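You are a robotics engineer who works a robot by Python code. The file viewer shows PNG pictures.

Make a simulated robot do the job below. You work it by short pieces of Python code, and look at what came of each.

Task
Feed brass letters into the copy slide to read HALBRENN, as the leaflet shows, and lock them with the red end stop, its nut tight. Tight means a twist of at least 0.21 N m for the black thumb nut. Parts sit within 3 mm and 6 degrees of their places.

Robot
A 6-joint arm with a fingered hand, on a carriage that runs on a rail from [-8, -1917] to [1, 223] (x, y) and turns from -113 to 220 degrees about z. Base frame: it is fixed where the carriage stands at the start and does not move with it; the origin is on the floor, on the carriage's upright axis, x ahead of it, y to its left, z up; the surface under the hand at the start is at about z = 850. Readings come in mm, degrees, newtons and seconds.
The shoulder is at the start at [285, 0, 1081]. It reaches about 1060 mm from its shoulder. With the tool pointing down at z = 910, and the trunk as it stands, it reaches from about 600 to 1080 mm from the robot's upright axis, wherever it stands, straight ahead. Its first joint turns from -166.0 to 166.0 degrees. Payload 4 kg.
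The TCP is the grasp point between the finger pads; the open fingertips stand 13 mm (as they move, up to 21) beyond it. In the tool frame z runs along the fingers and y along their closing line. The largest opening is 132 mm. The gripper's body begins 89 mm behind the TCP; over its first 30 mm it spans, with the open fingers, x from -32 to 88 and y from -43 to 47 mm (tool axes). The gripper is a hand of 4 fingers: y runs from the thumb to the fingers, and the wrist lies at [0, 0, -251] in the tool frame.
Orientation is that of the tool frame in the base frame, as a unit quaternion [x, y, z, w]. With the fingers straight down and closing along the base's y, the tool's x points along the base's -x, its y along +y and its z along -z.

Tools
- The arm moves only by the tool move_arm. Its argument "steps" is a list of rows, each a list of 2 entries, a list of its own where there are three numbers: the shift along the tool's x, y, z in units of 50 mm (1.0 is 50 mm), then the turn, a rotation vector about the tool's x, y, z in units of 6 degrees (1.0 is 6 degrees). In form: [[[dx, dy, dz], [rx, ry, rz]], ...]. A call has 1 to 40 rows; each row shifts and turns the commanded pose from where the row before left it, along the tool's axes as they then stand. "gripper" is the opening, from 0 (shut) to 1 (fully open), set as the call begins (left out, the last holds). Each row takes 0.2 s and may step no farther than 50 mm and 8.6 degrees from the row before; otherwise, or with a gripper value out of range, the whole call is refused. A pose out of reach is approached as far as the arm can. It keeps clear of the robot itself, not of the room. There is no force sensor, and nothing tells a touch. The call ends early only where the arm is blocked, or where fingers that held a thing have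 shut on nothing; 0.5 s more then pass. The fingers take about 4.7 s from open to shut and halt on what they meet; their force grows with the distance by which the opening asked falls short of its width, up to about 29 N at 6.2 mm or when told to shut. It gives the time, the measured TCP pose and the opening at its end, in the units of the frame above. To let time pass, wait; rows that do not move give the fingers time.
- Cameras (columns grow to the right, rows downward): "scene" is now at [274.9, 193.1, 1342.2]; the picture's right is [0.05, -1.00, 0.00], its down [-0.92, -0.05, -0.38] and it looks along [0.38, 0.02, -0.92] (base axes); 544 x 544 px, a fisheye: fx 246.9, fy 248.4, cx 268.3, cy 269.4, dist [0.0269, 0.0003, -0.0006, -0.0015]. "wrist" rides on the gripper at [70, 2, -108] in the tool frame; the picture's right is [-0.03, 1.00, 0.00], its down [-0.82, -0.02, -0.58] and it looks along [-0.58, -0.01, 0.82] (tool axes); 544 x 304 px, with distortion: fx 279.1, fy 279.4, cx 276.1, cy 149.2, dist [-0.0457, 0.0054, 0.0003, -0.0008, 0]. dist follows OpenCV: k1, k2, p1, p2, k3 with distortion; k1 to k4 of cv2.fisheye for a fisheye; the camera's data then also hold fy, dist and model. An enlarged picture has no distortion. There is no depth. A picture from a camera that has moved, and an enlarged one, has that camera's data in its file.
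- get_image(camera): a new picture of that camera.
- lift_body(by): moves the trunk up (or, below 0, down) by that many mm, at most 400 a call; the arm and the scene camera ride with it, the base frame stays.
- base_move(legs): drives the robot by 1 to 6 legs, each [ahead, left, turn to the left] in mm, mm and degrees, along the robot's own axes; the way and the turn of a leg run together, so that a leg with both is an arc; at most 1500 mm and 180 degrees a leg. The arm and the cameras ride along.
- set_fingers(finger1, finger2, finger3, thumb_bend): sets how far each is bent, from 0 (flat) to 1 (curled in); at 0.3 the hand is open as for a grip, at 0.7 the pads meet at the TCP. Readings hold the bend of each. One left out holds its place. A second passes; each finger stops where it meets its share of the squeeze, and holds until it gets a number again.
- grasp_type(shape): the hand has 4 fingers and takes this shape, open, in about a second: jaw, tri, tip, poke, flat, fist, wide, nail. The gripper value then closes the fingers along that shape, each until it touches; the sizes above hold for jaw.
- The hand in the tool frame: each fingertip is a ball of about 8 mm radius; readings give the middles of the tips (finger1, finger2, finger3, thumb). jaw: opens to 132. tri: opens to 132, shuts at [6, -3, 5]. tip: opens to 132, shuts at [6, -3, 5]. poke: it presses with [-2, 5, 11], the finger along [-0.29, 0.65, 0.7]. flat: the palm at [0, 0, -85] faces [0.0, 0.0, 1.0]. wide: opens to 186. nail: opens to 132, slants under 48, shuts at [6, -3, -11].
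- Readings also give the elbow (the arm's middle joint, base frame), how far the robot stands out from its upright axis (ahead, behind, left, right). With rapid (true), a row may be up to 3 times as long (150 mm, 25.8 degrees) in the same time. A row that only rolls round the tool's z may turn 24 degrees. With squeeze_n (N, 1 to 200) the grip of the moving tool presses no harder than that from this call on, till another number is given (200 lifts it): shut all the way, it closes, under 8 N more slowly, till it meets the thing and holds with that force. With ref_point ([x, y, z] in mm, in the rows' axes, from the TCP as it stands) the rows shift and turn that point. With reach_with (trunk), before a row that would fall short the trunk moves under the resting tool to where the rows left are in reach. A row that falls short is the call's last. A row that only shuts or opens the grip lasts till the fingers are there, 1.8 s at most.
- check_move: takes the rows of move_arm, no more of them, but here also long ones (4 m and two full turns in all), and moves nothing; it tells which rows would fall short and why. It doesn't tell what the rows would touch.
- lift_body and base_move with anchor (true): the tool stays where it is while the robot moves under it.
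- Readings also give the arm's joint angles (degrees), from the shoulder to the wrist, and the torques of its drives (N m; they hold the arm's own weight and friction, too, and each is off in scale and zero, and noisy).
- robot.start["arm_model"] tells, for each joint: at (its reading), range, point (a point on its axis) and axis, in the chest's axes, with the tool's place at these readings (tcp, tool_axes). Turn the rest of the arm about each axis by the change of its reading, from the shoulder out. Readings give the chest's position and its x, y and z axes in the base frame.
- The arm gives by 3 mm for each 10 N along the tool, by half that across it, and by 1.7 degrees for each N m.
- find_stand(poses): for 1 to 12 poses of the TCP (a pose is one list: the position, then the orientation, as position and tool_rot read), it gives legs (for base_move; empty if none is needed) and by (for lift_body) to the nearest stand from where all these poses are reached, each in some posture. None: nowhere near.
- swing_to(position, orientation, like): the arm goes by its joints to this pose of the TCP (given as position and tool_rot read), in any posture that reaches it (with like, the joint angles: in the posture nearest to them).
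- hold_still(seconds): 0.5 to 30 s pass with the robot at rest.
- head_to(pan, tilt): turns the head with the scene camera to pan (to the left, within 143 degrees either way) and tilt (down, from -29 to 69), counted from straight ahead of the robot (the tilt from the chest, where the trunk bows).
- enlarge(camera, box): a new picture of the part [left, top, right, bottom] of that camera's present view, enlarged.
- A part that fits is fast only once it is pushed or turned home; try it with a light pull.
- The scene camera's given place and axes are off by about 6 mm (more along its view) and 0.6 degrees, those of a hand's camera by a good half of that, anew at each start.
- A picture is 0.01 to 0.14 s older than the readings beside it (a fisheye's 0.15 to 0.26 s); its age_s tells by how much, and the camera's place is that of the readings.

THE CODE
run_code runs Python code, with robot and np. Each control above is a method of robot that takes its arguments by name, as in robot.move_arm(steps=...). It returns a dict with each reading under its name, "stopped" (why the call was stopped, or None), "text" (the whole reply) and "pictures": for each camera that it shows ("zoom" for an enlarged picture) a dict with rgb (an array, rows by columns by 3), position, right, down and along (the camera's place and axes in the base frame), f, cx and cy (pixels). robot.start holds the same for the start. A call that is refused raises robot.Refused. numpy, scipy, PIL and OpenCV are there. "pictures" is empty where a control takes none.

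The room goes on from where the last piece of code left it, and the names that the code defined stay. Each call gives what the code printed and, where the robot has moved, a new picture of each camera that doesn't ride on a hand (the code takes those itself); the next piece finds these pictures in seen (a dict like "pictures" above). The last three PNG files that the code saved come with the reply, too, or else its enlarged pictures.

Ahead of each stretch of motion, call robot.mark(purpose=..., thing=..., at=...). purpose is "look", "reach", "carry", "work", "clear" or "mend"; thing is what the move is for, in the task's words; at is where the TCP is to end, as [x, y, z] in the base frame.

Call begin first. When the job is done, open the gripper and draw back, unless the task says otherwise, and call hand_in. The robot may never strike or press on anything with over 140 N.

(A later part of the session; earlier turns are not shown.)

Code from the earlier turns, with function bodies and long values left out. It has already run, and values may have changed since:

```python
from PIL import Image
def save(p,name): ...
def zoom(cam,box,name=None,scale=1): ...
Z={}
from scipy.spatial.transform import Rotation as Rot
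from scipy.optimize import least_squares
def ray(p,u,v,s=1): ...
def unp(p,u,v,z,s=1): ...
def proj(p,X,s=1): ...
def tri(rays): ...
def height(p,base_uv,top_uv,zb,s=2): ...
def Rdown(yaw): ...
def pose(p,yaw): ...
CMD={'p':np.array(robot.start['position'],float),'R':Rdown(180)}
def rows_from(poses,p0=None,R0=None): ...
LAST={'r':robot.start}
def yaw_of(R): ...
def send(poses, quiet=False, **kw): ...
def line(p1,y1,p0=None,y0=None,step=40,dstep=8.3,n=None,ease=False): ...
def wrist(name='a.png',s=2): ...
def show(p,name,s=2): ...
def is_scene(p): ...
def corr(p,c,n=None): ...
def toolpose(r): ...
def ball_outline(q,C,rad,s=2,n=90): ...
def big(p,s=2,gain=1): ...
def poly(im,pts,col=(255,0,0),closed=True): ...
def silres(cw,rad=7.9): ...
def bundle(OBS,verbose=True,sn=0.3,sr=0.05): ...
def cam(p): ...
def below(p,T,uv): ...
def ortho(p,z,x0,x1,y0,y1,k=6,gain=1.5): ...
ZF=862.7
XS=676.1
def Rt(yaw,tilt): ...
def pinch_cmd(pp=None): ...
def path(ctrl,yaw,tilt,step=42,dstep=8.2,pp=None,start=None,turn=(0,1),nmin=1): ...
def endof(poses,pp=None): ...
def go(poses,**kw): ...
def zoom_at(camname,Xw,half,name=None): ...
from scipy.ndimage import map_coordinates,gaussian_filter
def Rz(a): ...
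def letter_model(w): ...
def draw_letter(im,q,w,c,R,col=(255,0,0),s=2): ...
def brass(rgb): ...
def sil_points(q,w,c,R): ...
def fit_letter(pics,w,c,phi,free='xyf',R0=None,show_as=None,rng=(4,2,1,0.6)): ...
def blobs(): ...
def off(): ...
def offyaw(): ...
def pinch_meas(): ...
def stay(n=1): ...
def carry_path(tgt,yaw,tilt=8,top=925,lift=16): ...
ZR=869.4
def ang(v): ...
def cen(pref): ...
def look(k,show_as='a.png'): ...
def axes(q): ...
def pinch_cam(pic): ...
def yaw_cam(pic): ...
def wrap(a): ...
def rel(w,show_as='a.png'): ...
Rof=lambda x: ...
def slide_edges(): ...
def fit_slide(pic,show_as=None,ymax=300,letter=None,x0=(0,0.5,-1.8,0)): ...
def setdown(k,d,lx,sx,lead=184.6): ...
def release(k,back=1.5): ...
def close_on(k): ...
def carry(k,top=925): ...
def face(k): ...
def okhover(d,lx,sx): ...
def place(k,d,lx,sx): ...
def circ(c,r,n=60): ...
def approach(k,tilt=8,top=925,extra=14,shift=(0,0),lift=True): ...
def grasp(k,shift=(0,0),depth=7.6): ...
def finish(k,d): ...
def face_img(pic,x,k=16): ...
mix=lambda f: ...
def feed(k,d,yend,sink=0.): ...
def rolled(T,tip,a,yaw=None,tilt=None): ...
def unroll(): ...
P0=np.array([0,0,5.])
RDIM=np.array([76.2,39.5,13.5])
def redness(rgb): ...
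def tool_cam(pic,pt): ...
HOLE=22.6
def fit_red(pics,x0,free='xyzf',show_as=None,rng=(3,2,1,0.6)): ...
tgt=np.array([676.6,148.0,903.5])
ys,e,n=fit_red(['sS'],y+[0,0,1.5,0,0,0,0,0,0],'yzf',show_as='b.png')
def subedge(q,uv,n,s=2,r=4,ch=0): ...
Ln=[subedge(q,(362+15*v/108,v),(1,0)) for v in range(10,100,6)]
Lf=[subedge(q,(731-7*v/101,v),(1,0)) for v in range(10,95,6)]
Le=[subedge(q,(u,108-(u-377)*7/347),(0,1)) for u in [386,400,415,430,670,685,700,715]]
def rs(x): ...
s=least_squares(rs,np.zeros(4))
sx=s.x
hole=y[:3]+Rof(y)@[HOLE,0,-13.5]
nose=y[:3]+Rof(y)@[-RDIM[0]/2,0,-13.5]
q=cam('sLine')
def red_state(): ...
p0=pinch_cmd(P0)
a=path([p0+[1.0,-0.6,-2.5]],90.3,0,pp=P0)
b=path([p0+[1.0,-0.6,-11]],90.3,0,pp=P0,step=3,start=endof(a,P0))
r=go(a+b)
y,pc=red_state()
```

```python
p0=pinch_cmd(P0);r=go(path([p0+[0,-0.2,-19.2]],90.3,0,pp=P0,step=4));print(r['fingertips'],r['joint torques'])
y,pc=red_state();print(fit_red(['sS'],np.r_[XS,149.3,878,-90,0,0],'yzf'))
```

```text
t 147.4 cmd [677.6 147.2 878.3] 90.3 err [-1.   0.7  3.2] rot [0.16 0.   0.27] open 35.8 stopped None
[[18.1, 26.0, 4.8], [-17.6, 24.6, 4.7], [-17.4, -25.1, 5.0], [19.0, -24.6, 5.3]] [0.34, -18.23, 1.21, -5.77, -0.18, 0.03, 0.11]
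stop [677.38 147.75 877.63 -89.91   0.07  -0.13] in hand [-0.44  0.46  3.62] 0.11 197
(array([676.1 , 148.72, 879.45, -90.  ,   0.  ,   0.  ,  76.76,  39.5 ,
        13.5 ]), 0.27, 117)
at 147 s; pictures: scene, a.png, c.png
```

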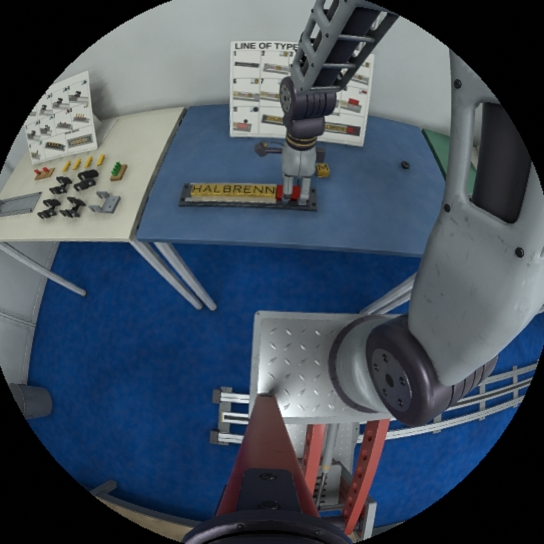

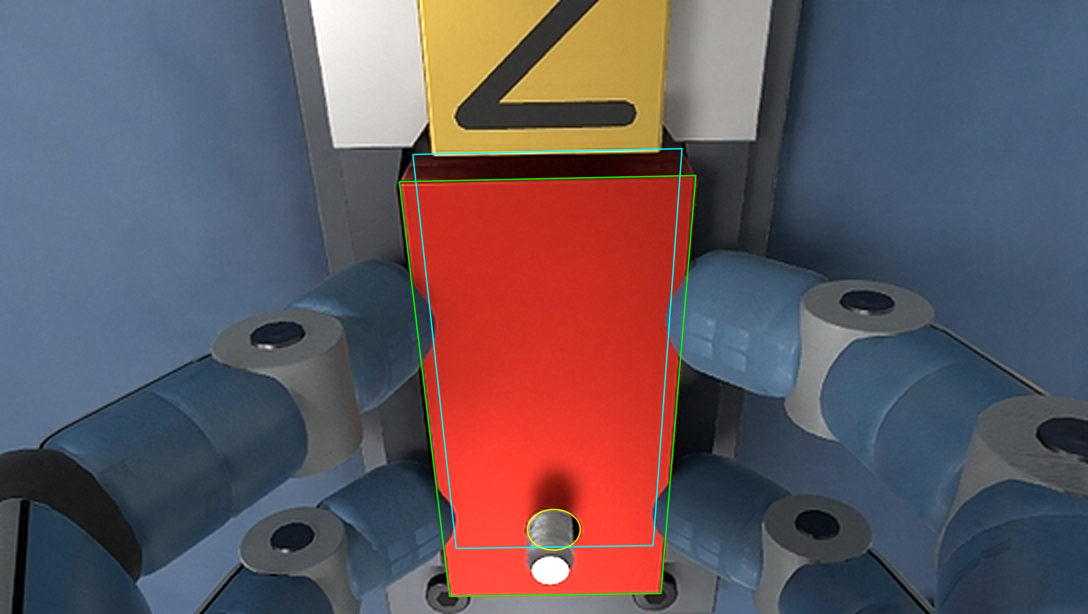

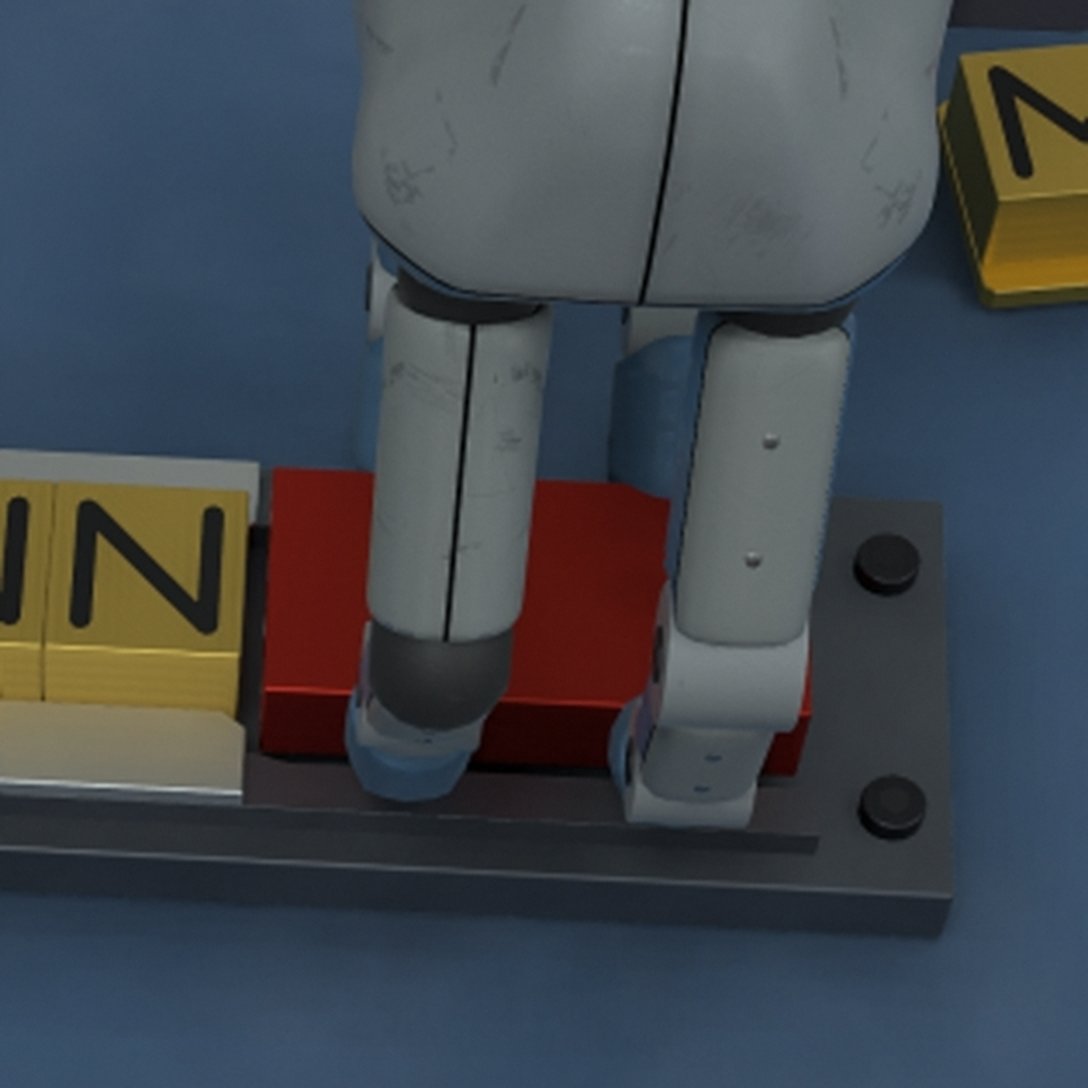

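```python
robot.mark(purpose='clear',thing='red end stop',at=[677.4,147.6,905])
p0=pinch_cmd(P0);r=go(path([p0+[-0.2,0.4,-0.6]],90.3,0,pp=P0)*4,gripper=46/132);print(r['fingertips'])
Z['wS']=zoom('wrist',[96,0,456,201],'a.png',2);Z['sS']=zoom_at('scene',[XS,150,885],65,'c.png')
print(fit_red(['sS'],np.r_[XS,149.3,876.2,-90,0,0],'yzf'))
Z['sNut']=zoom_at('scene',[851,-211,862],45,'b.png')
```

```text
t 149.1 cmd [677.4 147.6 877.7] 90.3 err [-0.8  1.6  2.7] rot [ 0.24 -0.08  0.27] open 46.0 stopped None
[[18.2, 30.3, 4.7], [-18.2, 30.5, 5.3], [-18.5, -31.3, 5.2], [19.0, -31.5, 5.1]]
(array([676.1 , 149.72, 876.12, -89.89,   0.  ,   0.  ,  76.76,  39.5 ,
        13.5 ]), 0.23, 117)
at 149 s; pictures: scene, a.png, c.png, b.png
```

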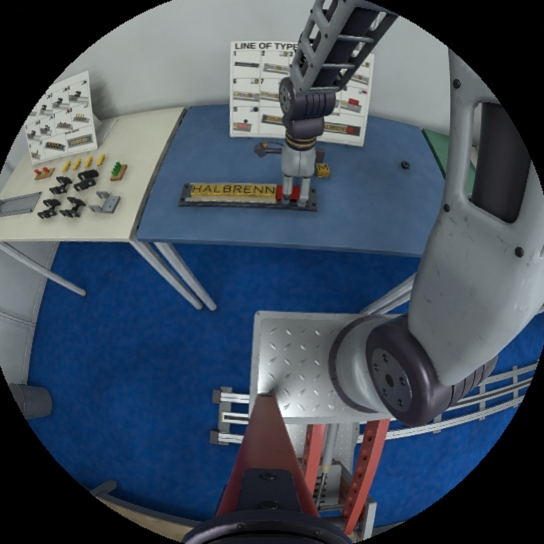

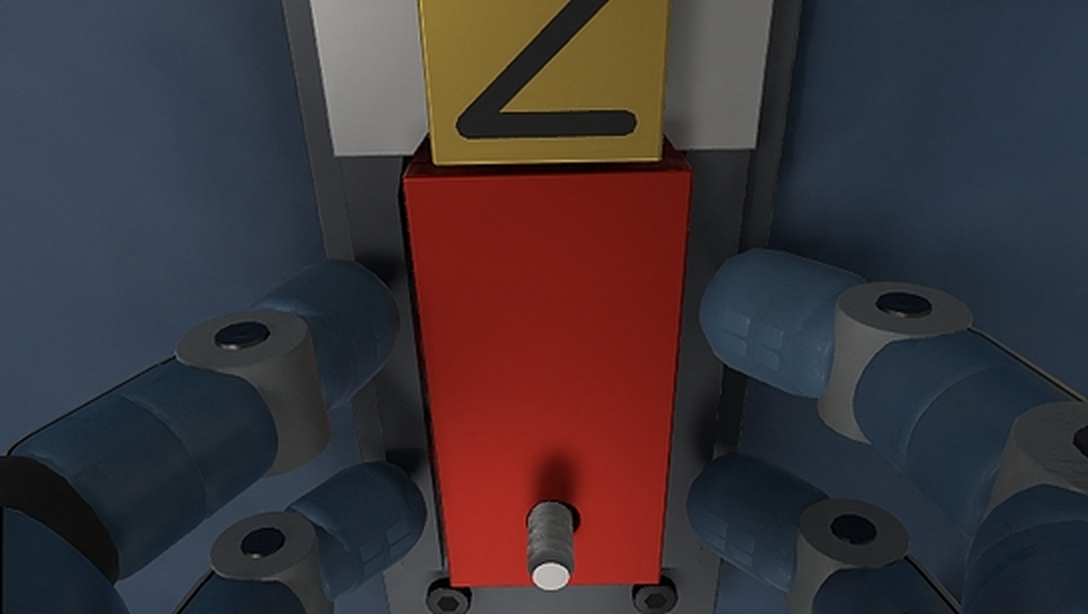

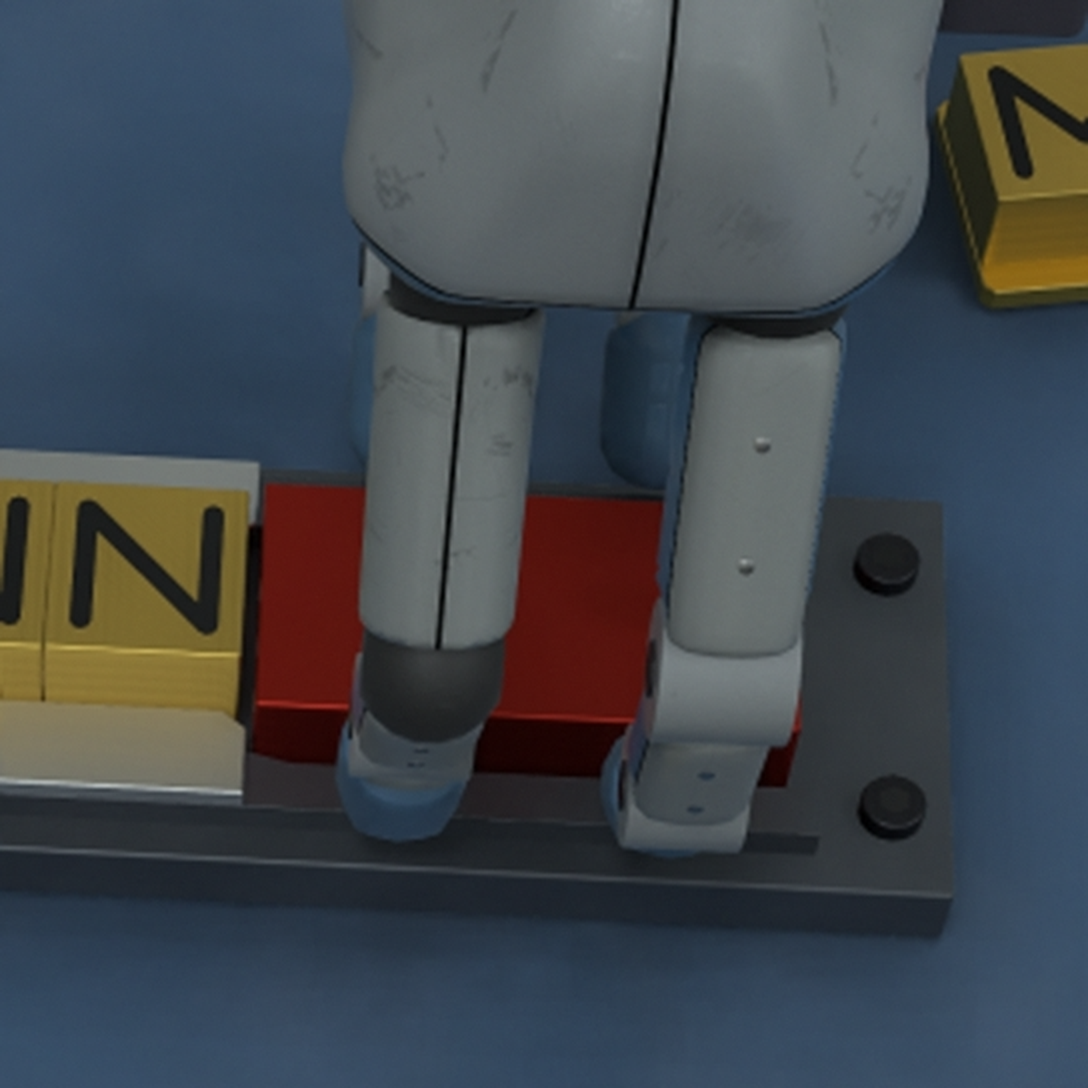

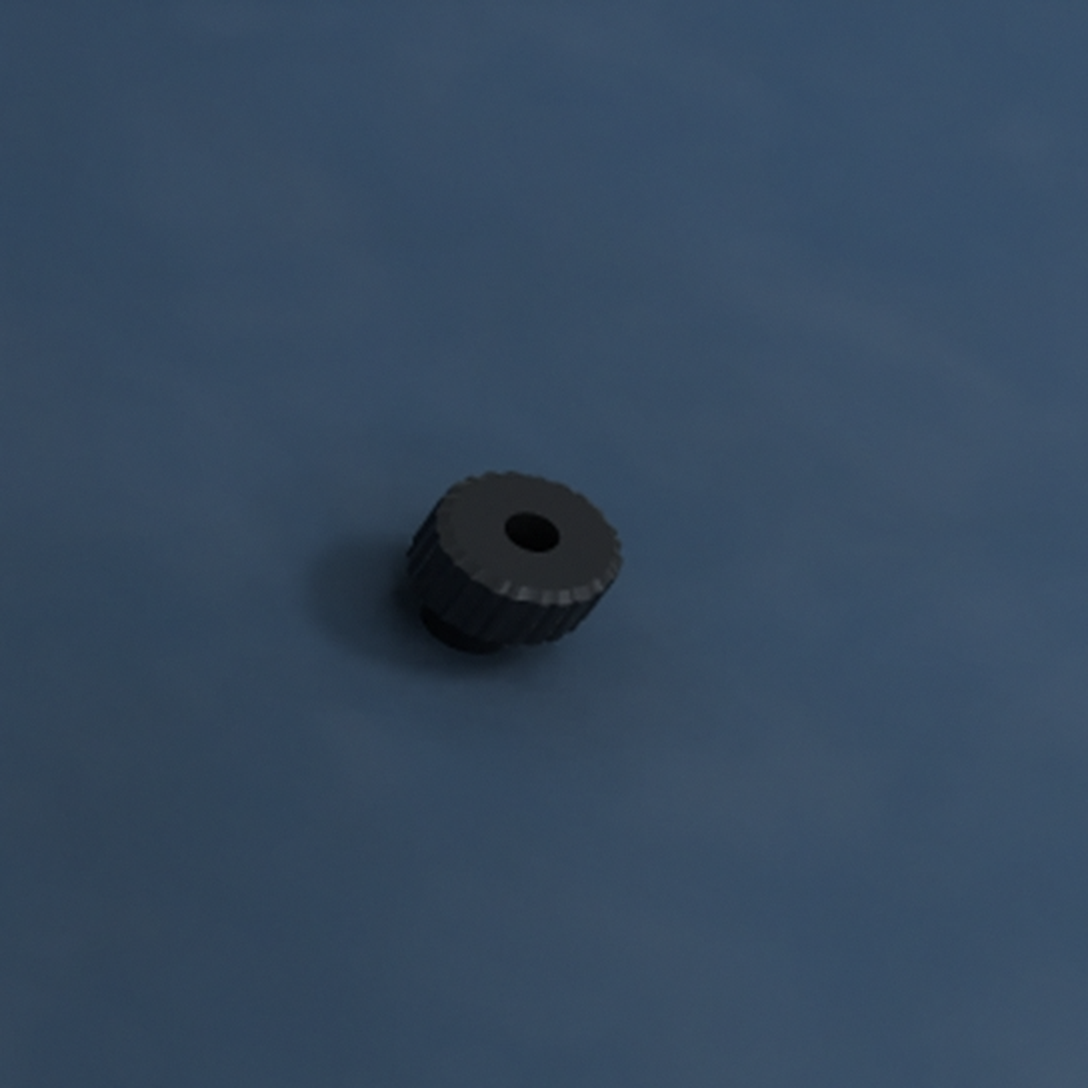

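```python
NUT=np.array([852.1,-212.2,869.8]);print(unp(cam('sNut'),532,532,870,2),unp(cam('sE'),424,416,870,2))
p0=pinch_cmd(P0);a=path([p0+[0,0,32]],CMD['yaw'],0,pp=P0,step=20);tgt=np.r_[NUT[:2],886]-[-0.5,0.5,1.5]
b=path([[p0[0],p0[1],930],[tgt[0],tgt[1],935],tgt],180,0,pp=P0,start=endof(a,P0),turn=(0.03,0.95))
robot.mark(purpose='reach',thing='black thumb nut',at=[852,-212,870])
r=go(a[:1]+a[1:]+b,gripper=28/132);print(r['fingertips'],r['joint angles'])
Z['hovNut']=zoom_at('wrist',NUT,55,'a.png');Z['s']=zoom_at('scene',NUT,55,'b.png');Z['sStop']=zoom_at('scene',[XS,150,878],55,'c.png')
```

```text
[ 851.92 -210.83  870.  ] [ 852.12 -210.88  870.  ]
t 152.5 cmd [ 852.6 -212.7  889.5] 180.0 err [-1.6  1.1  2.5] rot [ 0.11 -0.    0.  ] open 29.1 stopped None
[[17.6, 22.1, 5.7], [-17.7, 22.5, 4.8], [-17.9, -22.0, 4.5], [18.6, -22.2, 4.1]] [20.5, 40.8, 0.0, 93.3, 0.0, 45.9, -110.5]
at 152 s; pictures: scene, a.png, b.png, c.png
```

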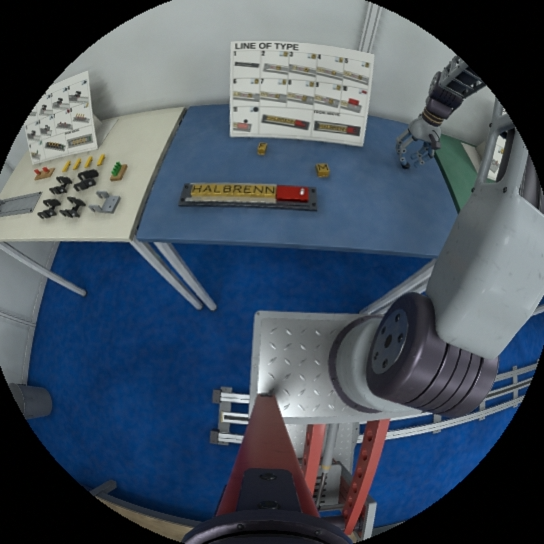

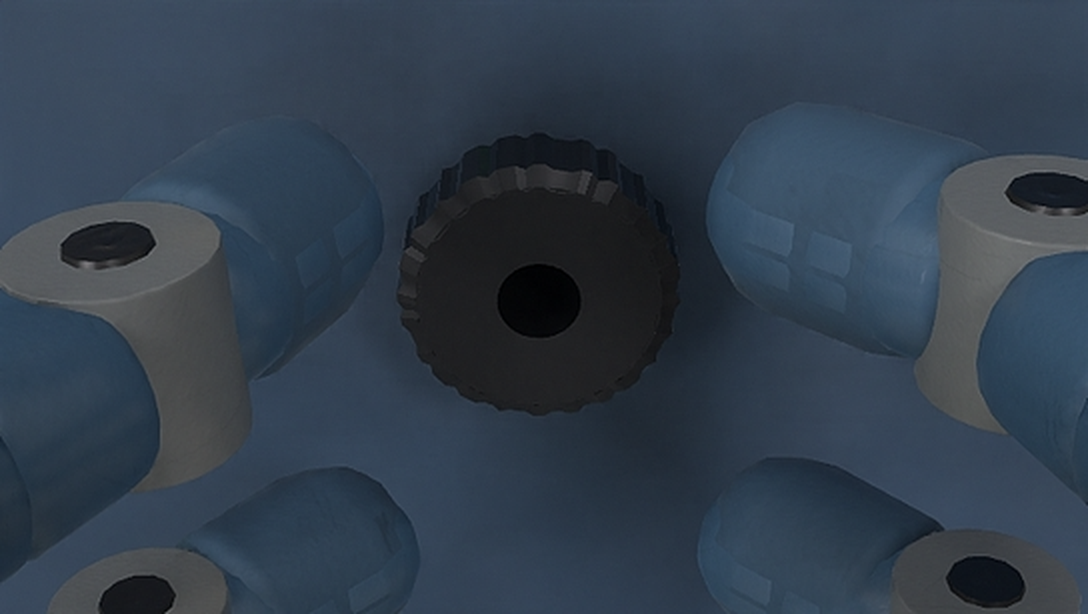

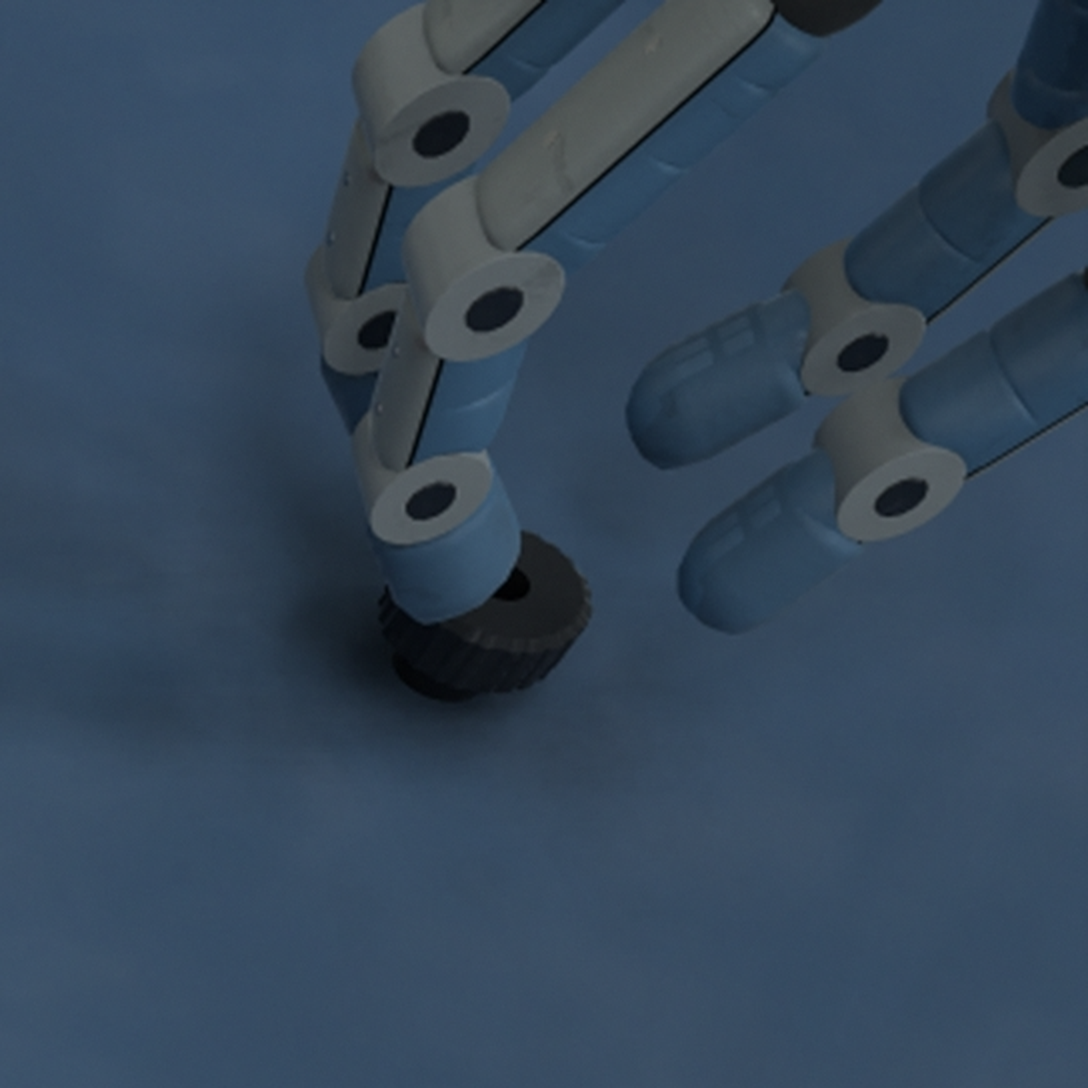

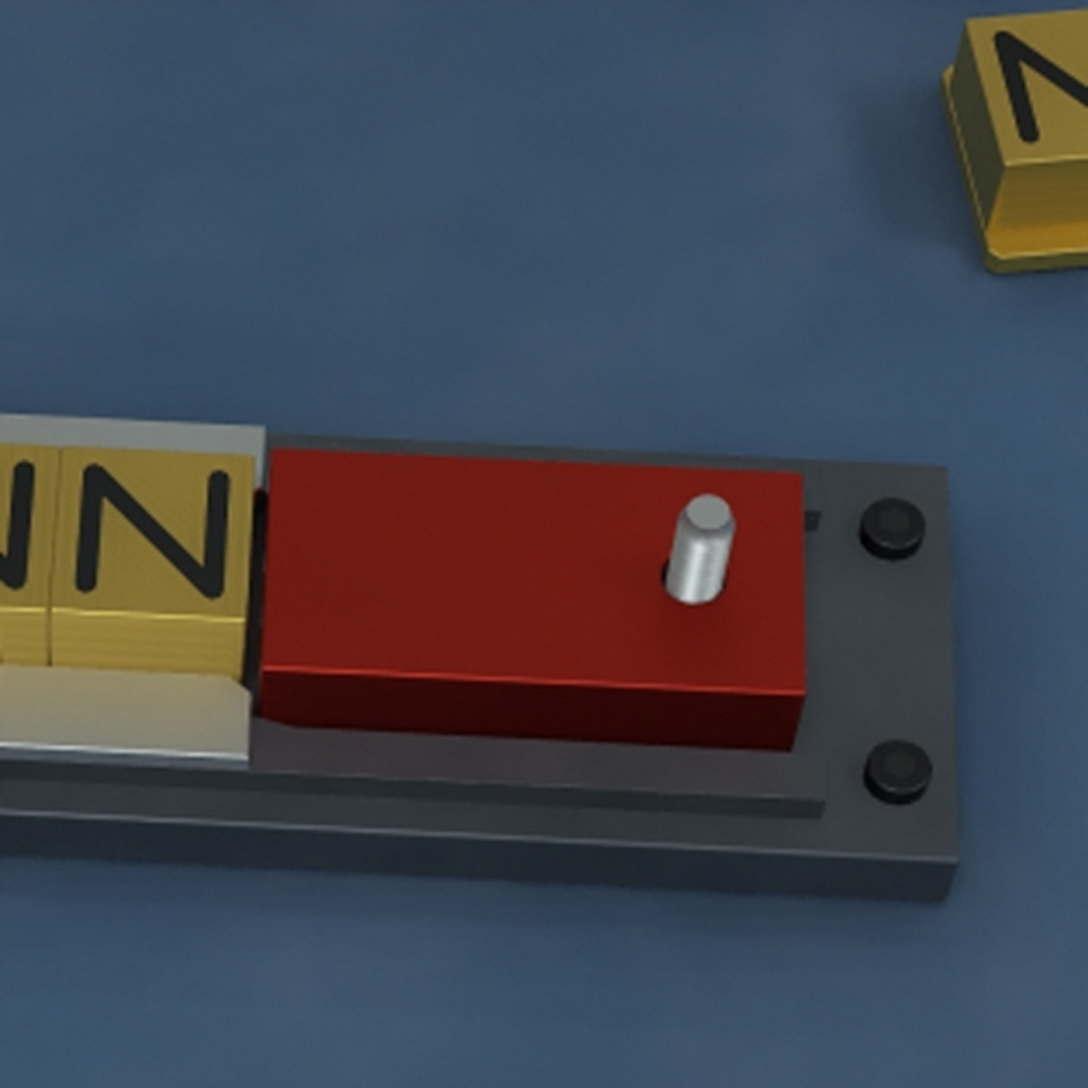

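```python
def fit_hole(pic,c0,rad=4.35,free_z=False):
    q=cam(pic);G=gaussian_filter(q['rgb'].astype(float).mean(2),0.8);c=np.array(c0,float)
    for rg in (3,1.5,0.8):
        pts=[]
        for t in np.linspace(0,2*np.pi,48,endpoint=False):
            rr=np.arange(rad-rg,rad+rg,0.03);u=np.array([np.cos(t),np.sin(t),0]);f=lambda d:map_coordinates(G,proj(q,c+np.outer(rr+d,u)).T[::-1],order=1)
            g=f(0.2)-f(-0.2);pts.append(c+rr[g.argmax()]*u)
        pts=np.array(pts);s=least_squares(lambda x:np.linalg.norm(pts[:,:2]-x[:2],axis=1)-x[2],[c[0],c[1],rad],loss='cauchy',f_scale=0.1*rg);c[:2]=s.x[:2]
    return c,round(s.x[2],3),round(float(np.median(np.abs(s.fun))),3)
c,rad,e=fit_hole('hovNut',unp(cam('hovNut'),539,300,869.5,2));print(c,rad,e,[np.linalg.norm(unp(cam('hovNut'),*uv,868.3,2)[:2]-c[:2]) for uv in [(397,297),(681,297),(540,415)]])
pc=tool_cam('hovNut',P0);d=c-[0,0,6.2]-pc;print(pc,d)
assert np.abs(d[:2]).max()<4 and -26<d[2]<-17
p0=pinch_cmd(P0);r=go(path([p0+[d[0],d[1],d[2]*0.3],p0+d],180,0,step=11,pp=P0))
Z['wN']=zoom_at('wrist',NUT,55,'a.png');pc=tool_cam('wN',P0);c,rad,e=fit_hole('wN',pc+[0,0,6]);print(c-pc,rad,e,pc)
Z['s']=zoom_at('scene',NUT,55,'b.png')
```

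```text
[ 851.29 -212.75  869.5 ] 4.282 0.017 [np.float64(14.625989967021008), np.float64(14.711252805337155), np.float64(14.700558527917028)]
[ 852.05 -211.21  884.5 ] [ -0.76  -1.54 -21.2 ]
t 153.2 cmd [ 851.84 -214.24  868.3 ] 180.0 err [-0.34  1.44  2.5 ] rot [ 0.    0.   -0.11] open 29.1 stopped None
[-0.6  -0.41  6.  ] 4.269 0.028 [ 851.65 -212.37  863.32]
at 153 s; pictures: scene, a.png, b.png
```

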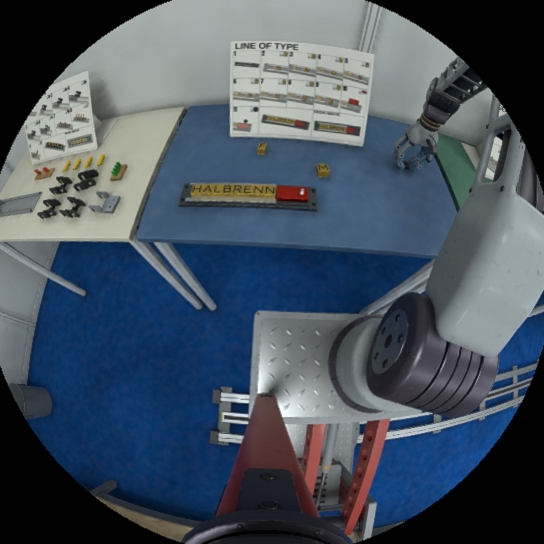

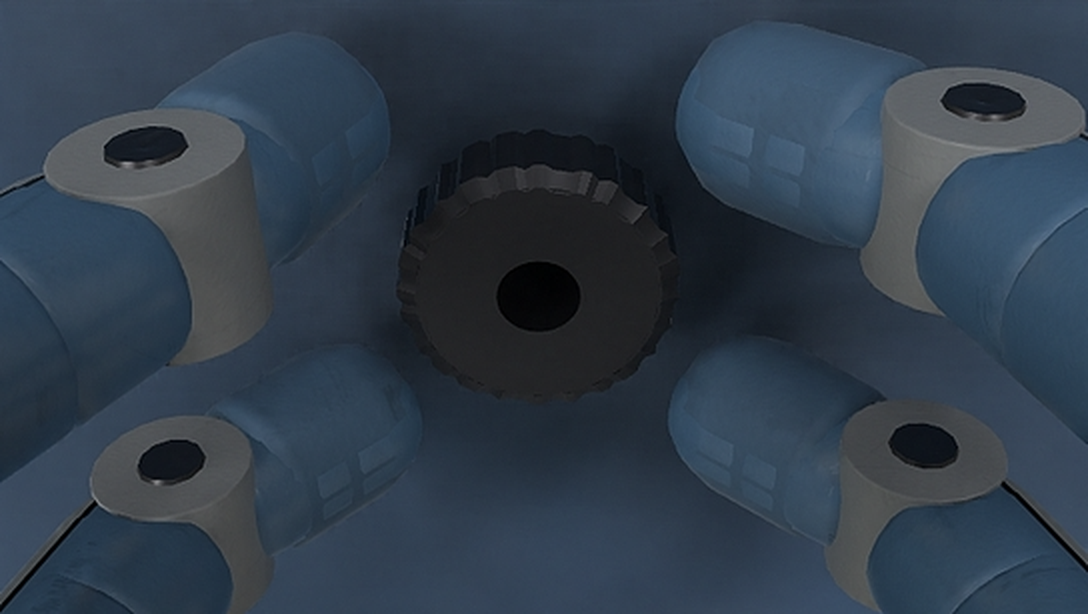

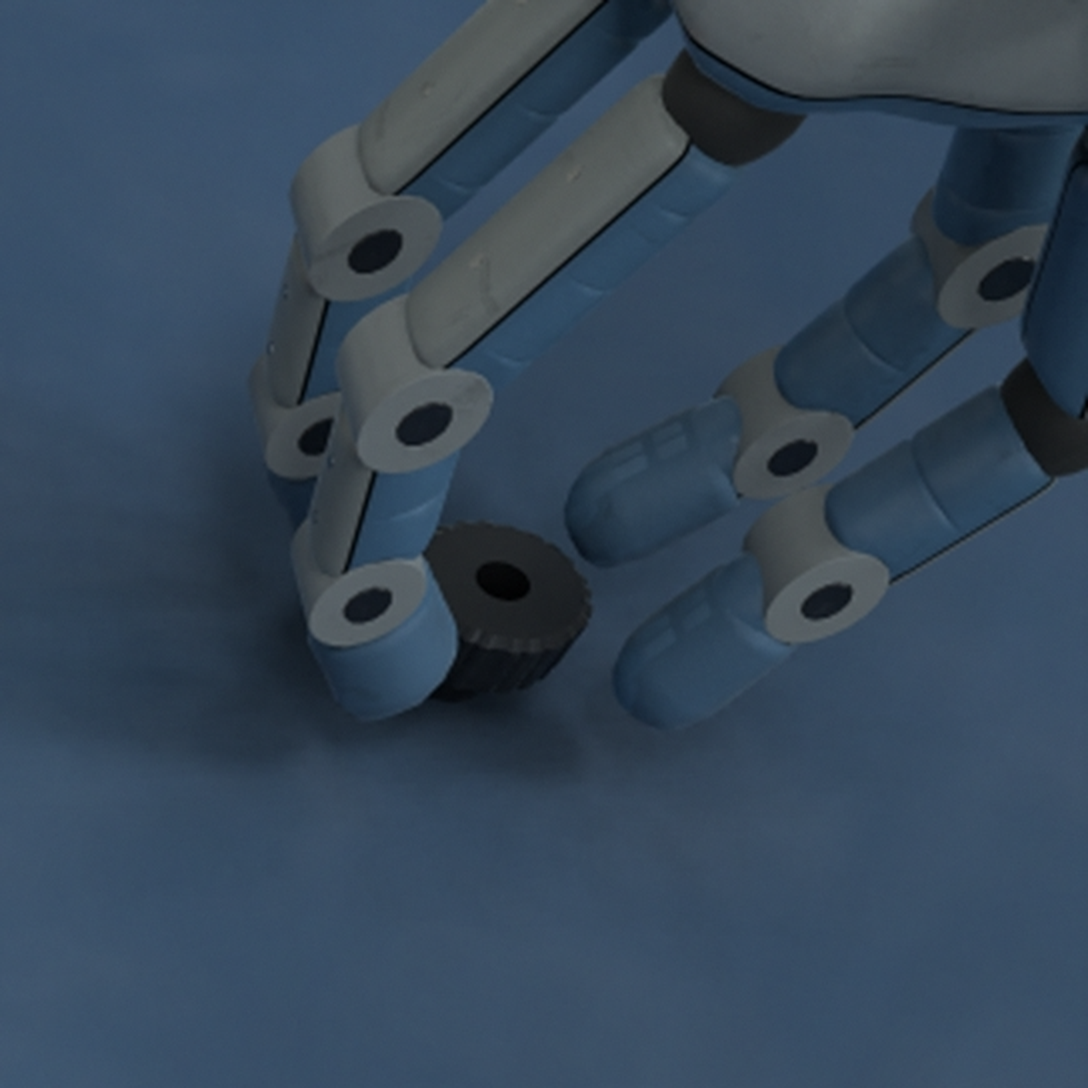

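```python
r=go(stay(),gripper=0,squeeze_n=20);print(r['fingertips'],r['bend'])
Z['wN2']=zoom_at('wrist',NUT,55);Image.fromarray(big(Z['wN2'],2,1.8)).save('a.png');pc=tool_cam('wN2',P0);c,rad,e=fit_hole('wN2',pc+[0,0,6]);print(c-pc,rad,e,pc)
Z['s']=zoom_at('scene',NUT,55,'b.png')
```

```text
t 155.5 cmd [ 851.84 -214.24  868.3 ] 180.0 err [-0.34  1.54  2.6 ] rot [ 0.    0.   -0.11] open 0.1 stopped None
[[17.8, 9.2, 5.3], [-17.1, 0.0, 1.5], [-17.8, -5.2, 2.5], [20.5, -0.8, 4.0]] [0.7, 0.74, 0.72, 0.7]
[-1.89 -1.37  6.  ] 4.257 0.088 [ 851.72 -212.31  863.47]
at 156 s; pictures: scene, a.png, b.png
```

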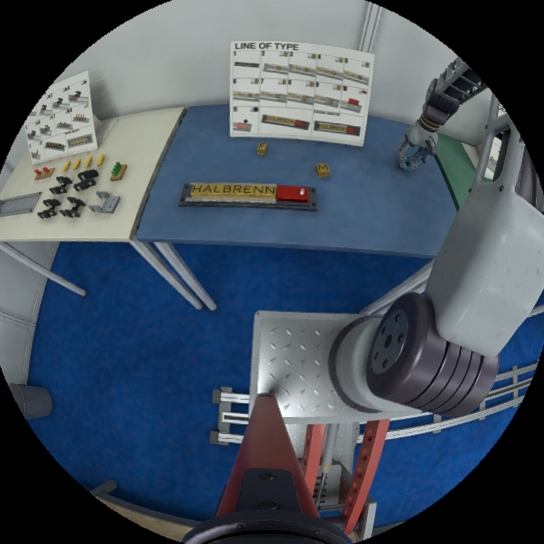

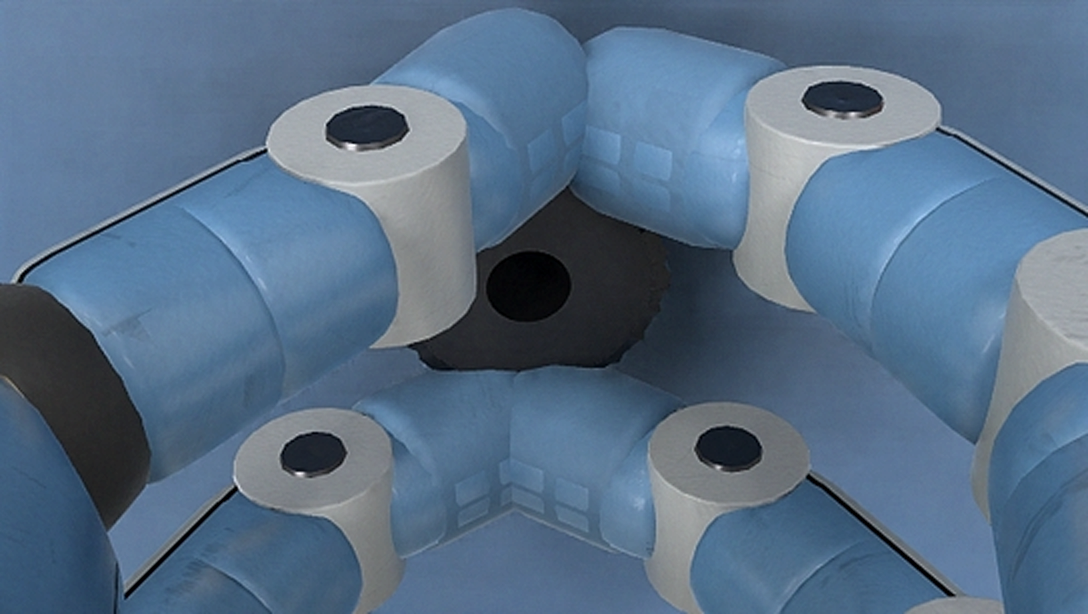

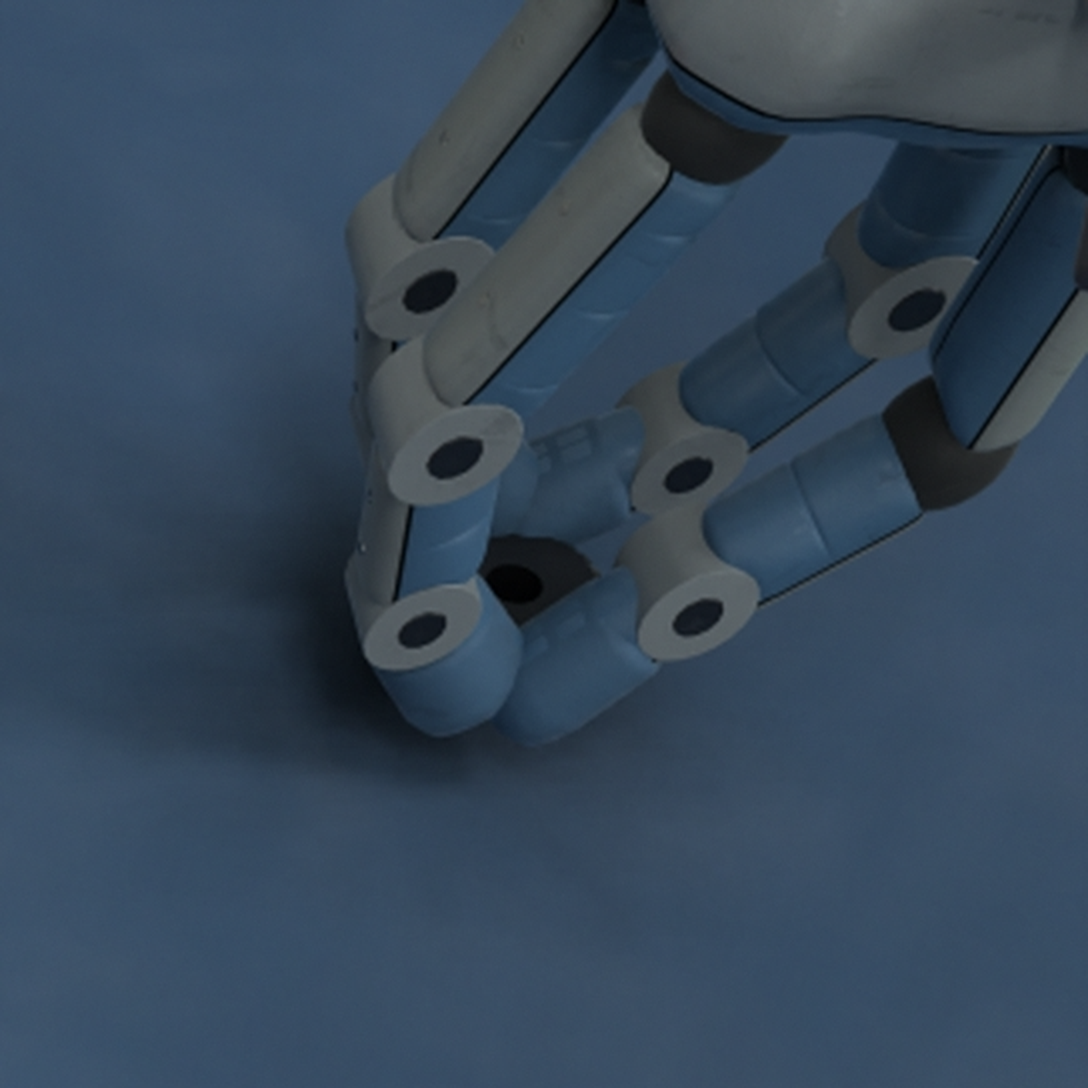

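```python
def hole_pts(pic,c,rad=4.28,rg=0.9):
    q=cam(pic);G=gaussian_filter(q['rgb'].astype(float).mean(2),0.8);pts=[]
    for t in np.linspace(0,2*np.pi,90,endpoint=False):
        rr=np.arange(rad-rg,rad+rg,0.01);u=np.array([np.cos(t),np.sin(t),0]);f=lambda d:map_coordinates(G,proj(q,c+np.outer(rr+d,u)).T[::-1],order=3)
        pts.append(proj(q,c+rr[(f(0.15)-f(-0.15)).argmax()]*u))
    return np.array(pts)
def hole_pose(pic,c,rad=4.28):
    q=cam(pic);U=hole_pts(pic,c);D=np.array([ray(q,*u)[1] for u in U]);o=q['position']
    def rs(x):
        n=Rot.from_rotvec(np.radians([x[3],x[4],0])).apply([0,0,1]);P=o+D*(((x[:3]-o)@n)/(D@n))[:,None]
        return np.linalg.norm(P-x[:3],axis=1)-rad
    s=least_squares(rs,np.r_[c,0,0],loss='cauchy',f_scale=0.05);return s.x,np.median(np.abs(s.fun))
Z['wN3']=zoom_at('wrist',c,24);Image.fromarray(big(Z['wN3'],2,2.2)).save('a.png')
print(hole_pose('wN3',c),hole_pose('wN2',c),hole_pose('wN',fit_hole('wN',tool_cam('wN',P0)+[0,0,6])[0]))
```

```text
(array([ 849.46, -213.63,  870.2 ,   -4.68,    1.15]), np.float64(0.005748130477699842)) (array([ 849.45, -213.68,  870.12,   -4.9 ,    1.17]), np.float64(0.008662278735243056)) (array([ 851.15, -212.77,  869.16,    0.04,    0.09]), np.float64(0.007430142936079243))
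at 156 s; pictures: a.png
```

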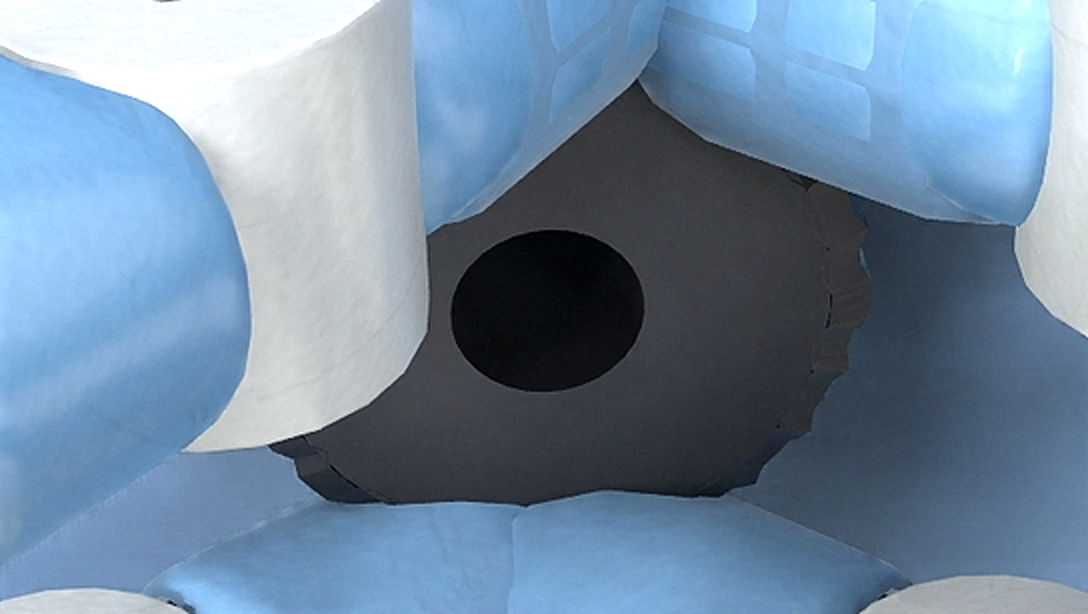

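```python
robot.mark(purpose='mend',thing='black thumb nut',at=[869,-214,869])
r=go(stay(),gripper=41/132);print(r['fingertips'])
Z['wN']=zoom_at('wrist',NUT,55);pc=tool_cam('wN',P0);c,rad,e=fit_hole('wN',pc+[-1,-1,6]);xn,e=hole_pose('wN',c);print(xn,e)
d=xn[:3]-[0,0,5.8]-tool_cam('wN',[18.4,0,5]);print(d)
assert np.abs(xn[3:]).max()<1 and abs(d[2])<1.5 and r['opening']>36
r=go(path([pinch_cmd()+d],180,0,step=10))
Z['wN']=zoom_at('wrist',NUT,55,'a.png');pc=tool_cam('wN',[18.4,0,5]);c,rad,e=fit_hole('wN',pc+[0,0,6]);xn,e=hole_pose('wN',c);print(xn[:3]-pc,xn[3:],e)
if abs(xn[0]-pc[0])<1.0:
    r=go(stay(),gripper=0,squeeze_n=18);print(r['fingertips'])
    Z['wN']=zoom_at('wrist',NUT,55,'b.png');pc=tool_cam('wN',[18.4,0,5]);c,rad,e=fit_hole('wN',pc+[0,0,6]);xn,e=hole_pose('wN',c);print(xn[:3]-pc,xn[3:],e)
```

```text
t 156.8 cmd [ 851.84 -214.24  868.3 ] 180.0 err [-0.34  1.54  2.8 ] rot [ 0.    0.   -0.11] open 43.5 stopped None
[[17.8, 28.7, 4.8], [-18.4, 28.9, 4.9], [-17.5, -28.3, 5.6], [18.0, -29.2, 4.5]]
[ 849.93 -212.53  869.96    2.48  -11.77] 0.4721733247236317
[16.6  -0.26  0.59]
Traceback (most recent call last):
  File "code69", line 6, in <module>
    assert np.abs(xn[3:]).max()<1 and abs(d[2])<1.5 and r['opening']>36
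           ^^^^^^^^^^^^^^^^^^^^^^^^^^^^^^^^^^^^^^^^^^^^^^^^^^^^^^^^^^^^
AssertionError
at 157 s; pictures: scene, 422_zoom.png
```

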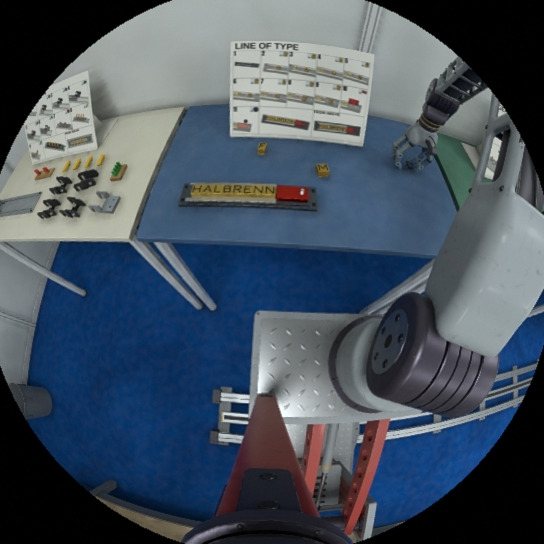

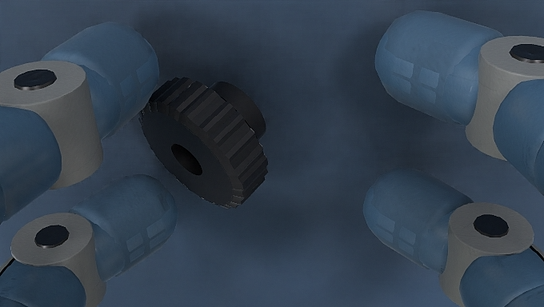

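```python
r=robot.hold_still(seconds=0.6);LAST['r']=r
Z['wT']=zoom_at('wrist',NUT+[0,-12,-4],45);Image.fromarray(big(Z['wT'],2,2.2)).save('a.png')
Z['sT']=zoom_at('scene',NUT+[0,-12,-4],45);Image.fromarray(big(Z['sT'],2,2.0)).save('b.png');print(tool_cam('wT',P0),r['fingertips'])
```

```text
[ 851.74 -212.32  863.68] [[17.8, 28.7, 4.8], [-18.4, 28.9, 4.9], [-17.5, -28.3, 5.6], [18.0, -29.2, 4.5]]
at 157 s; pictures: scene, a.png, b.png
```

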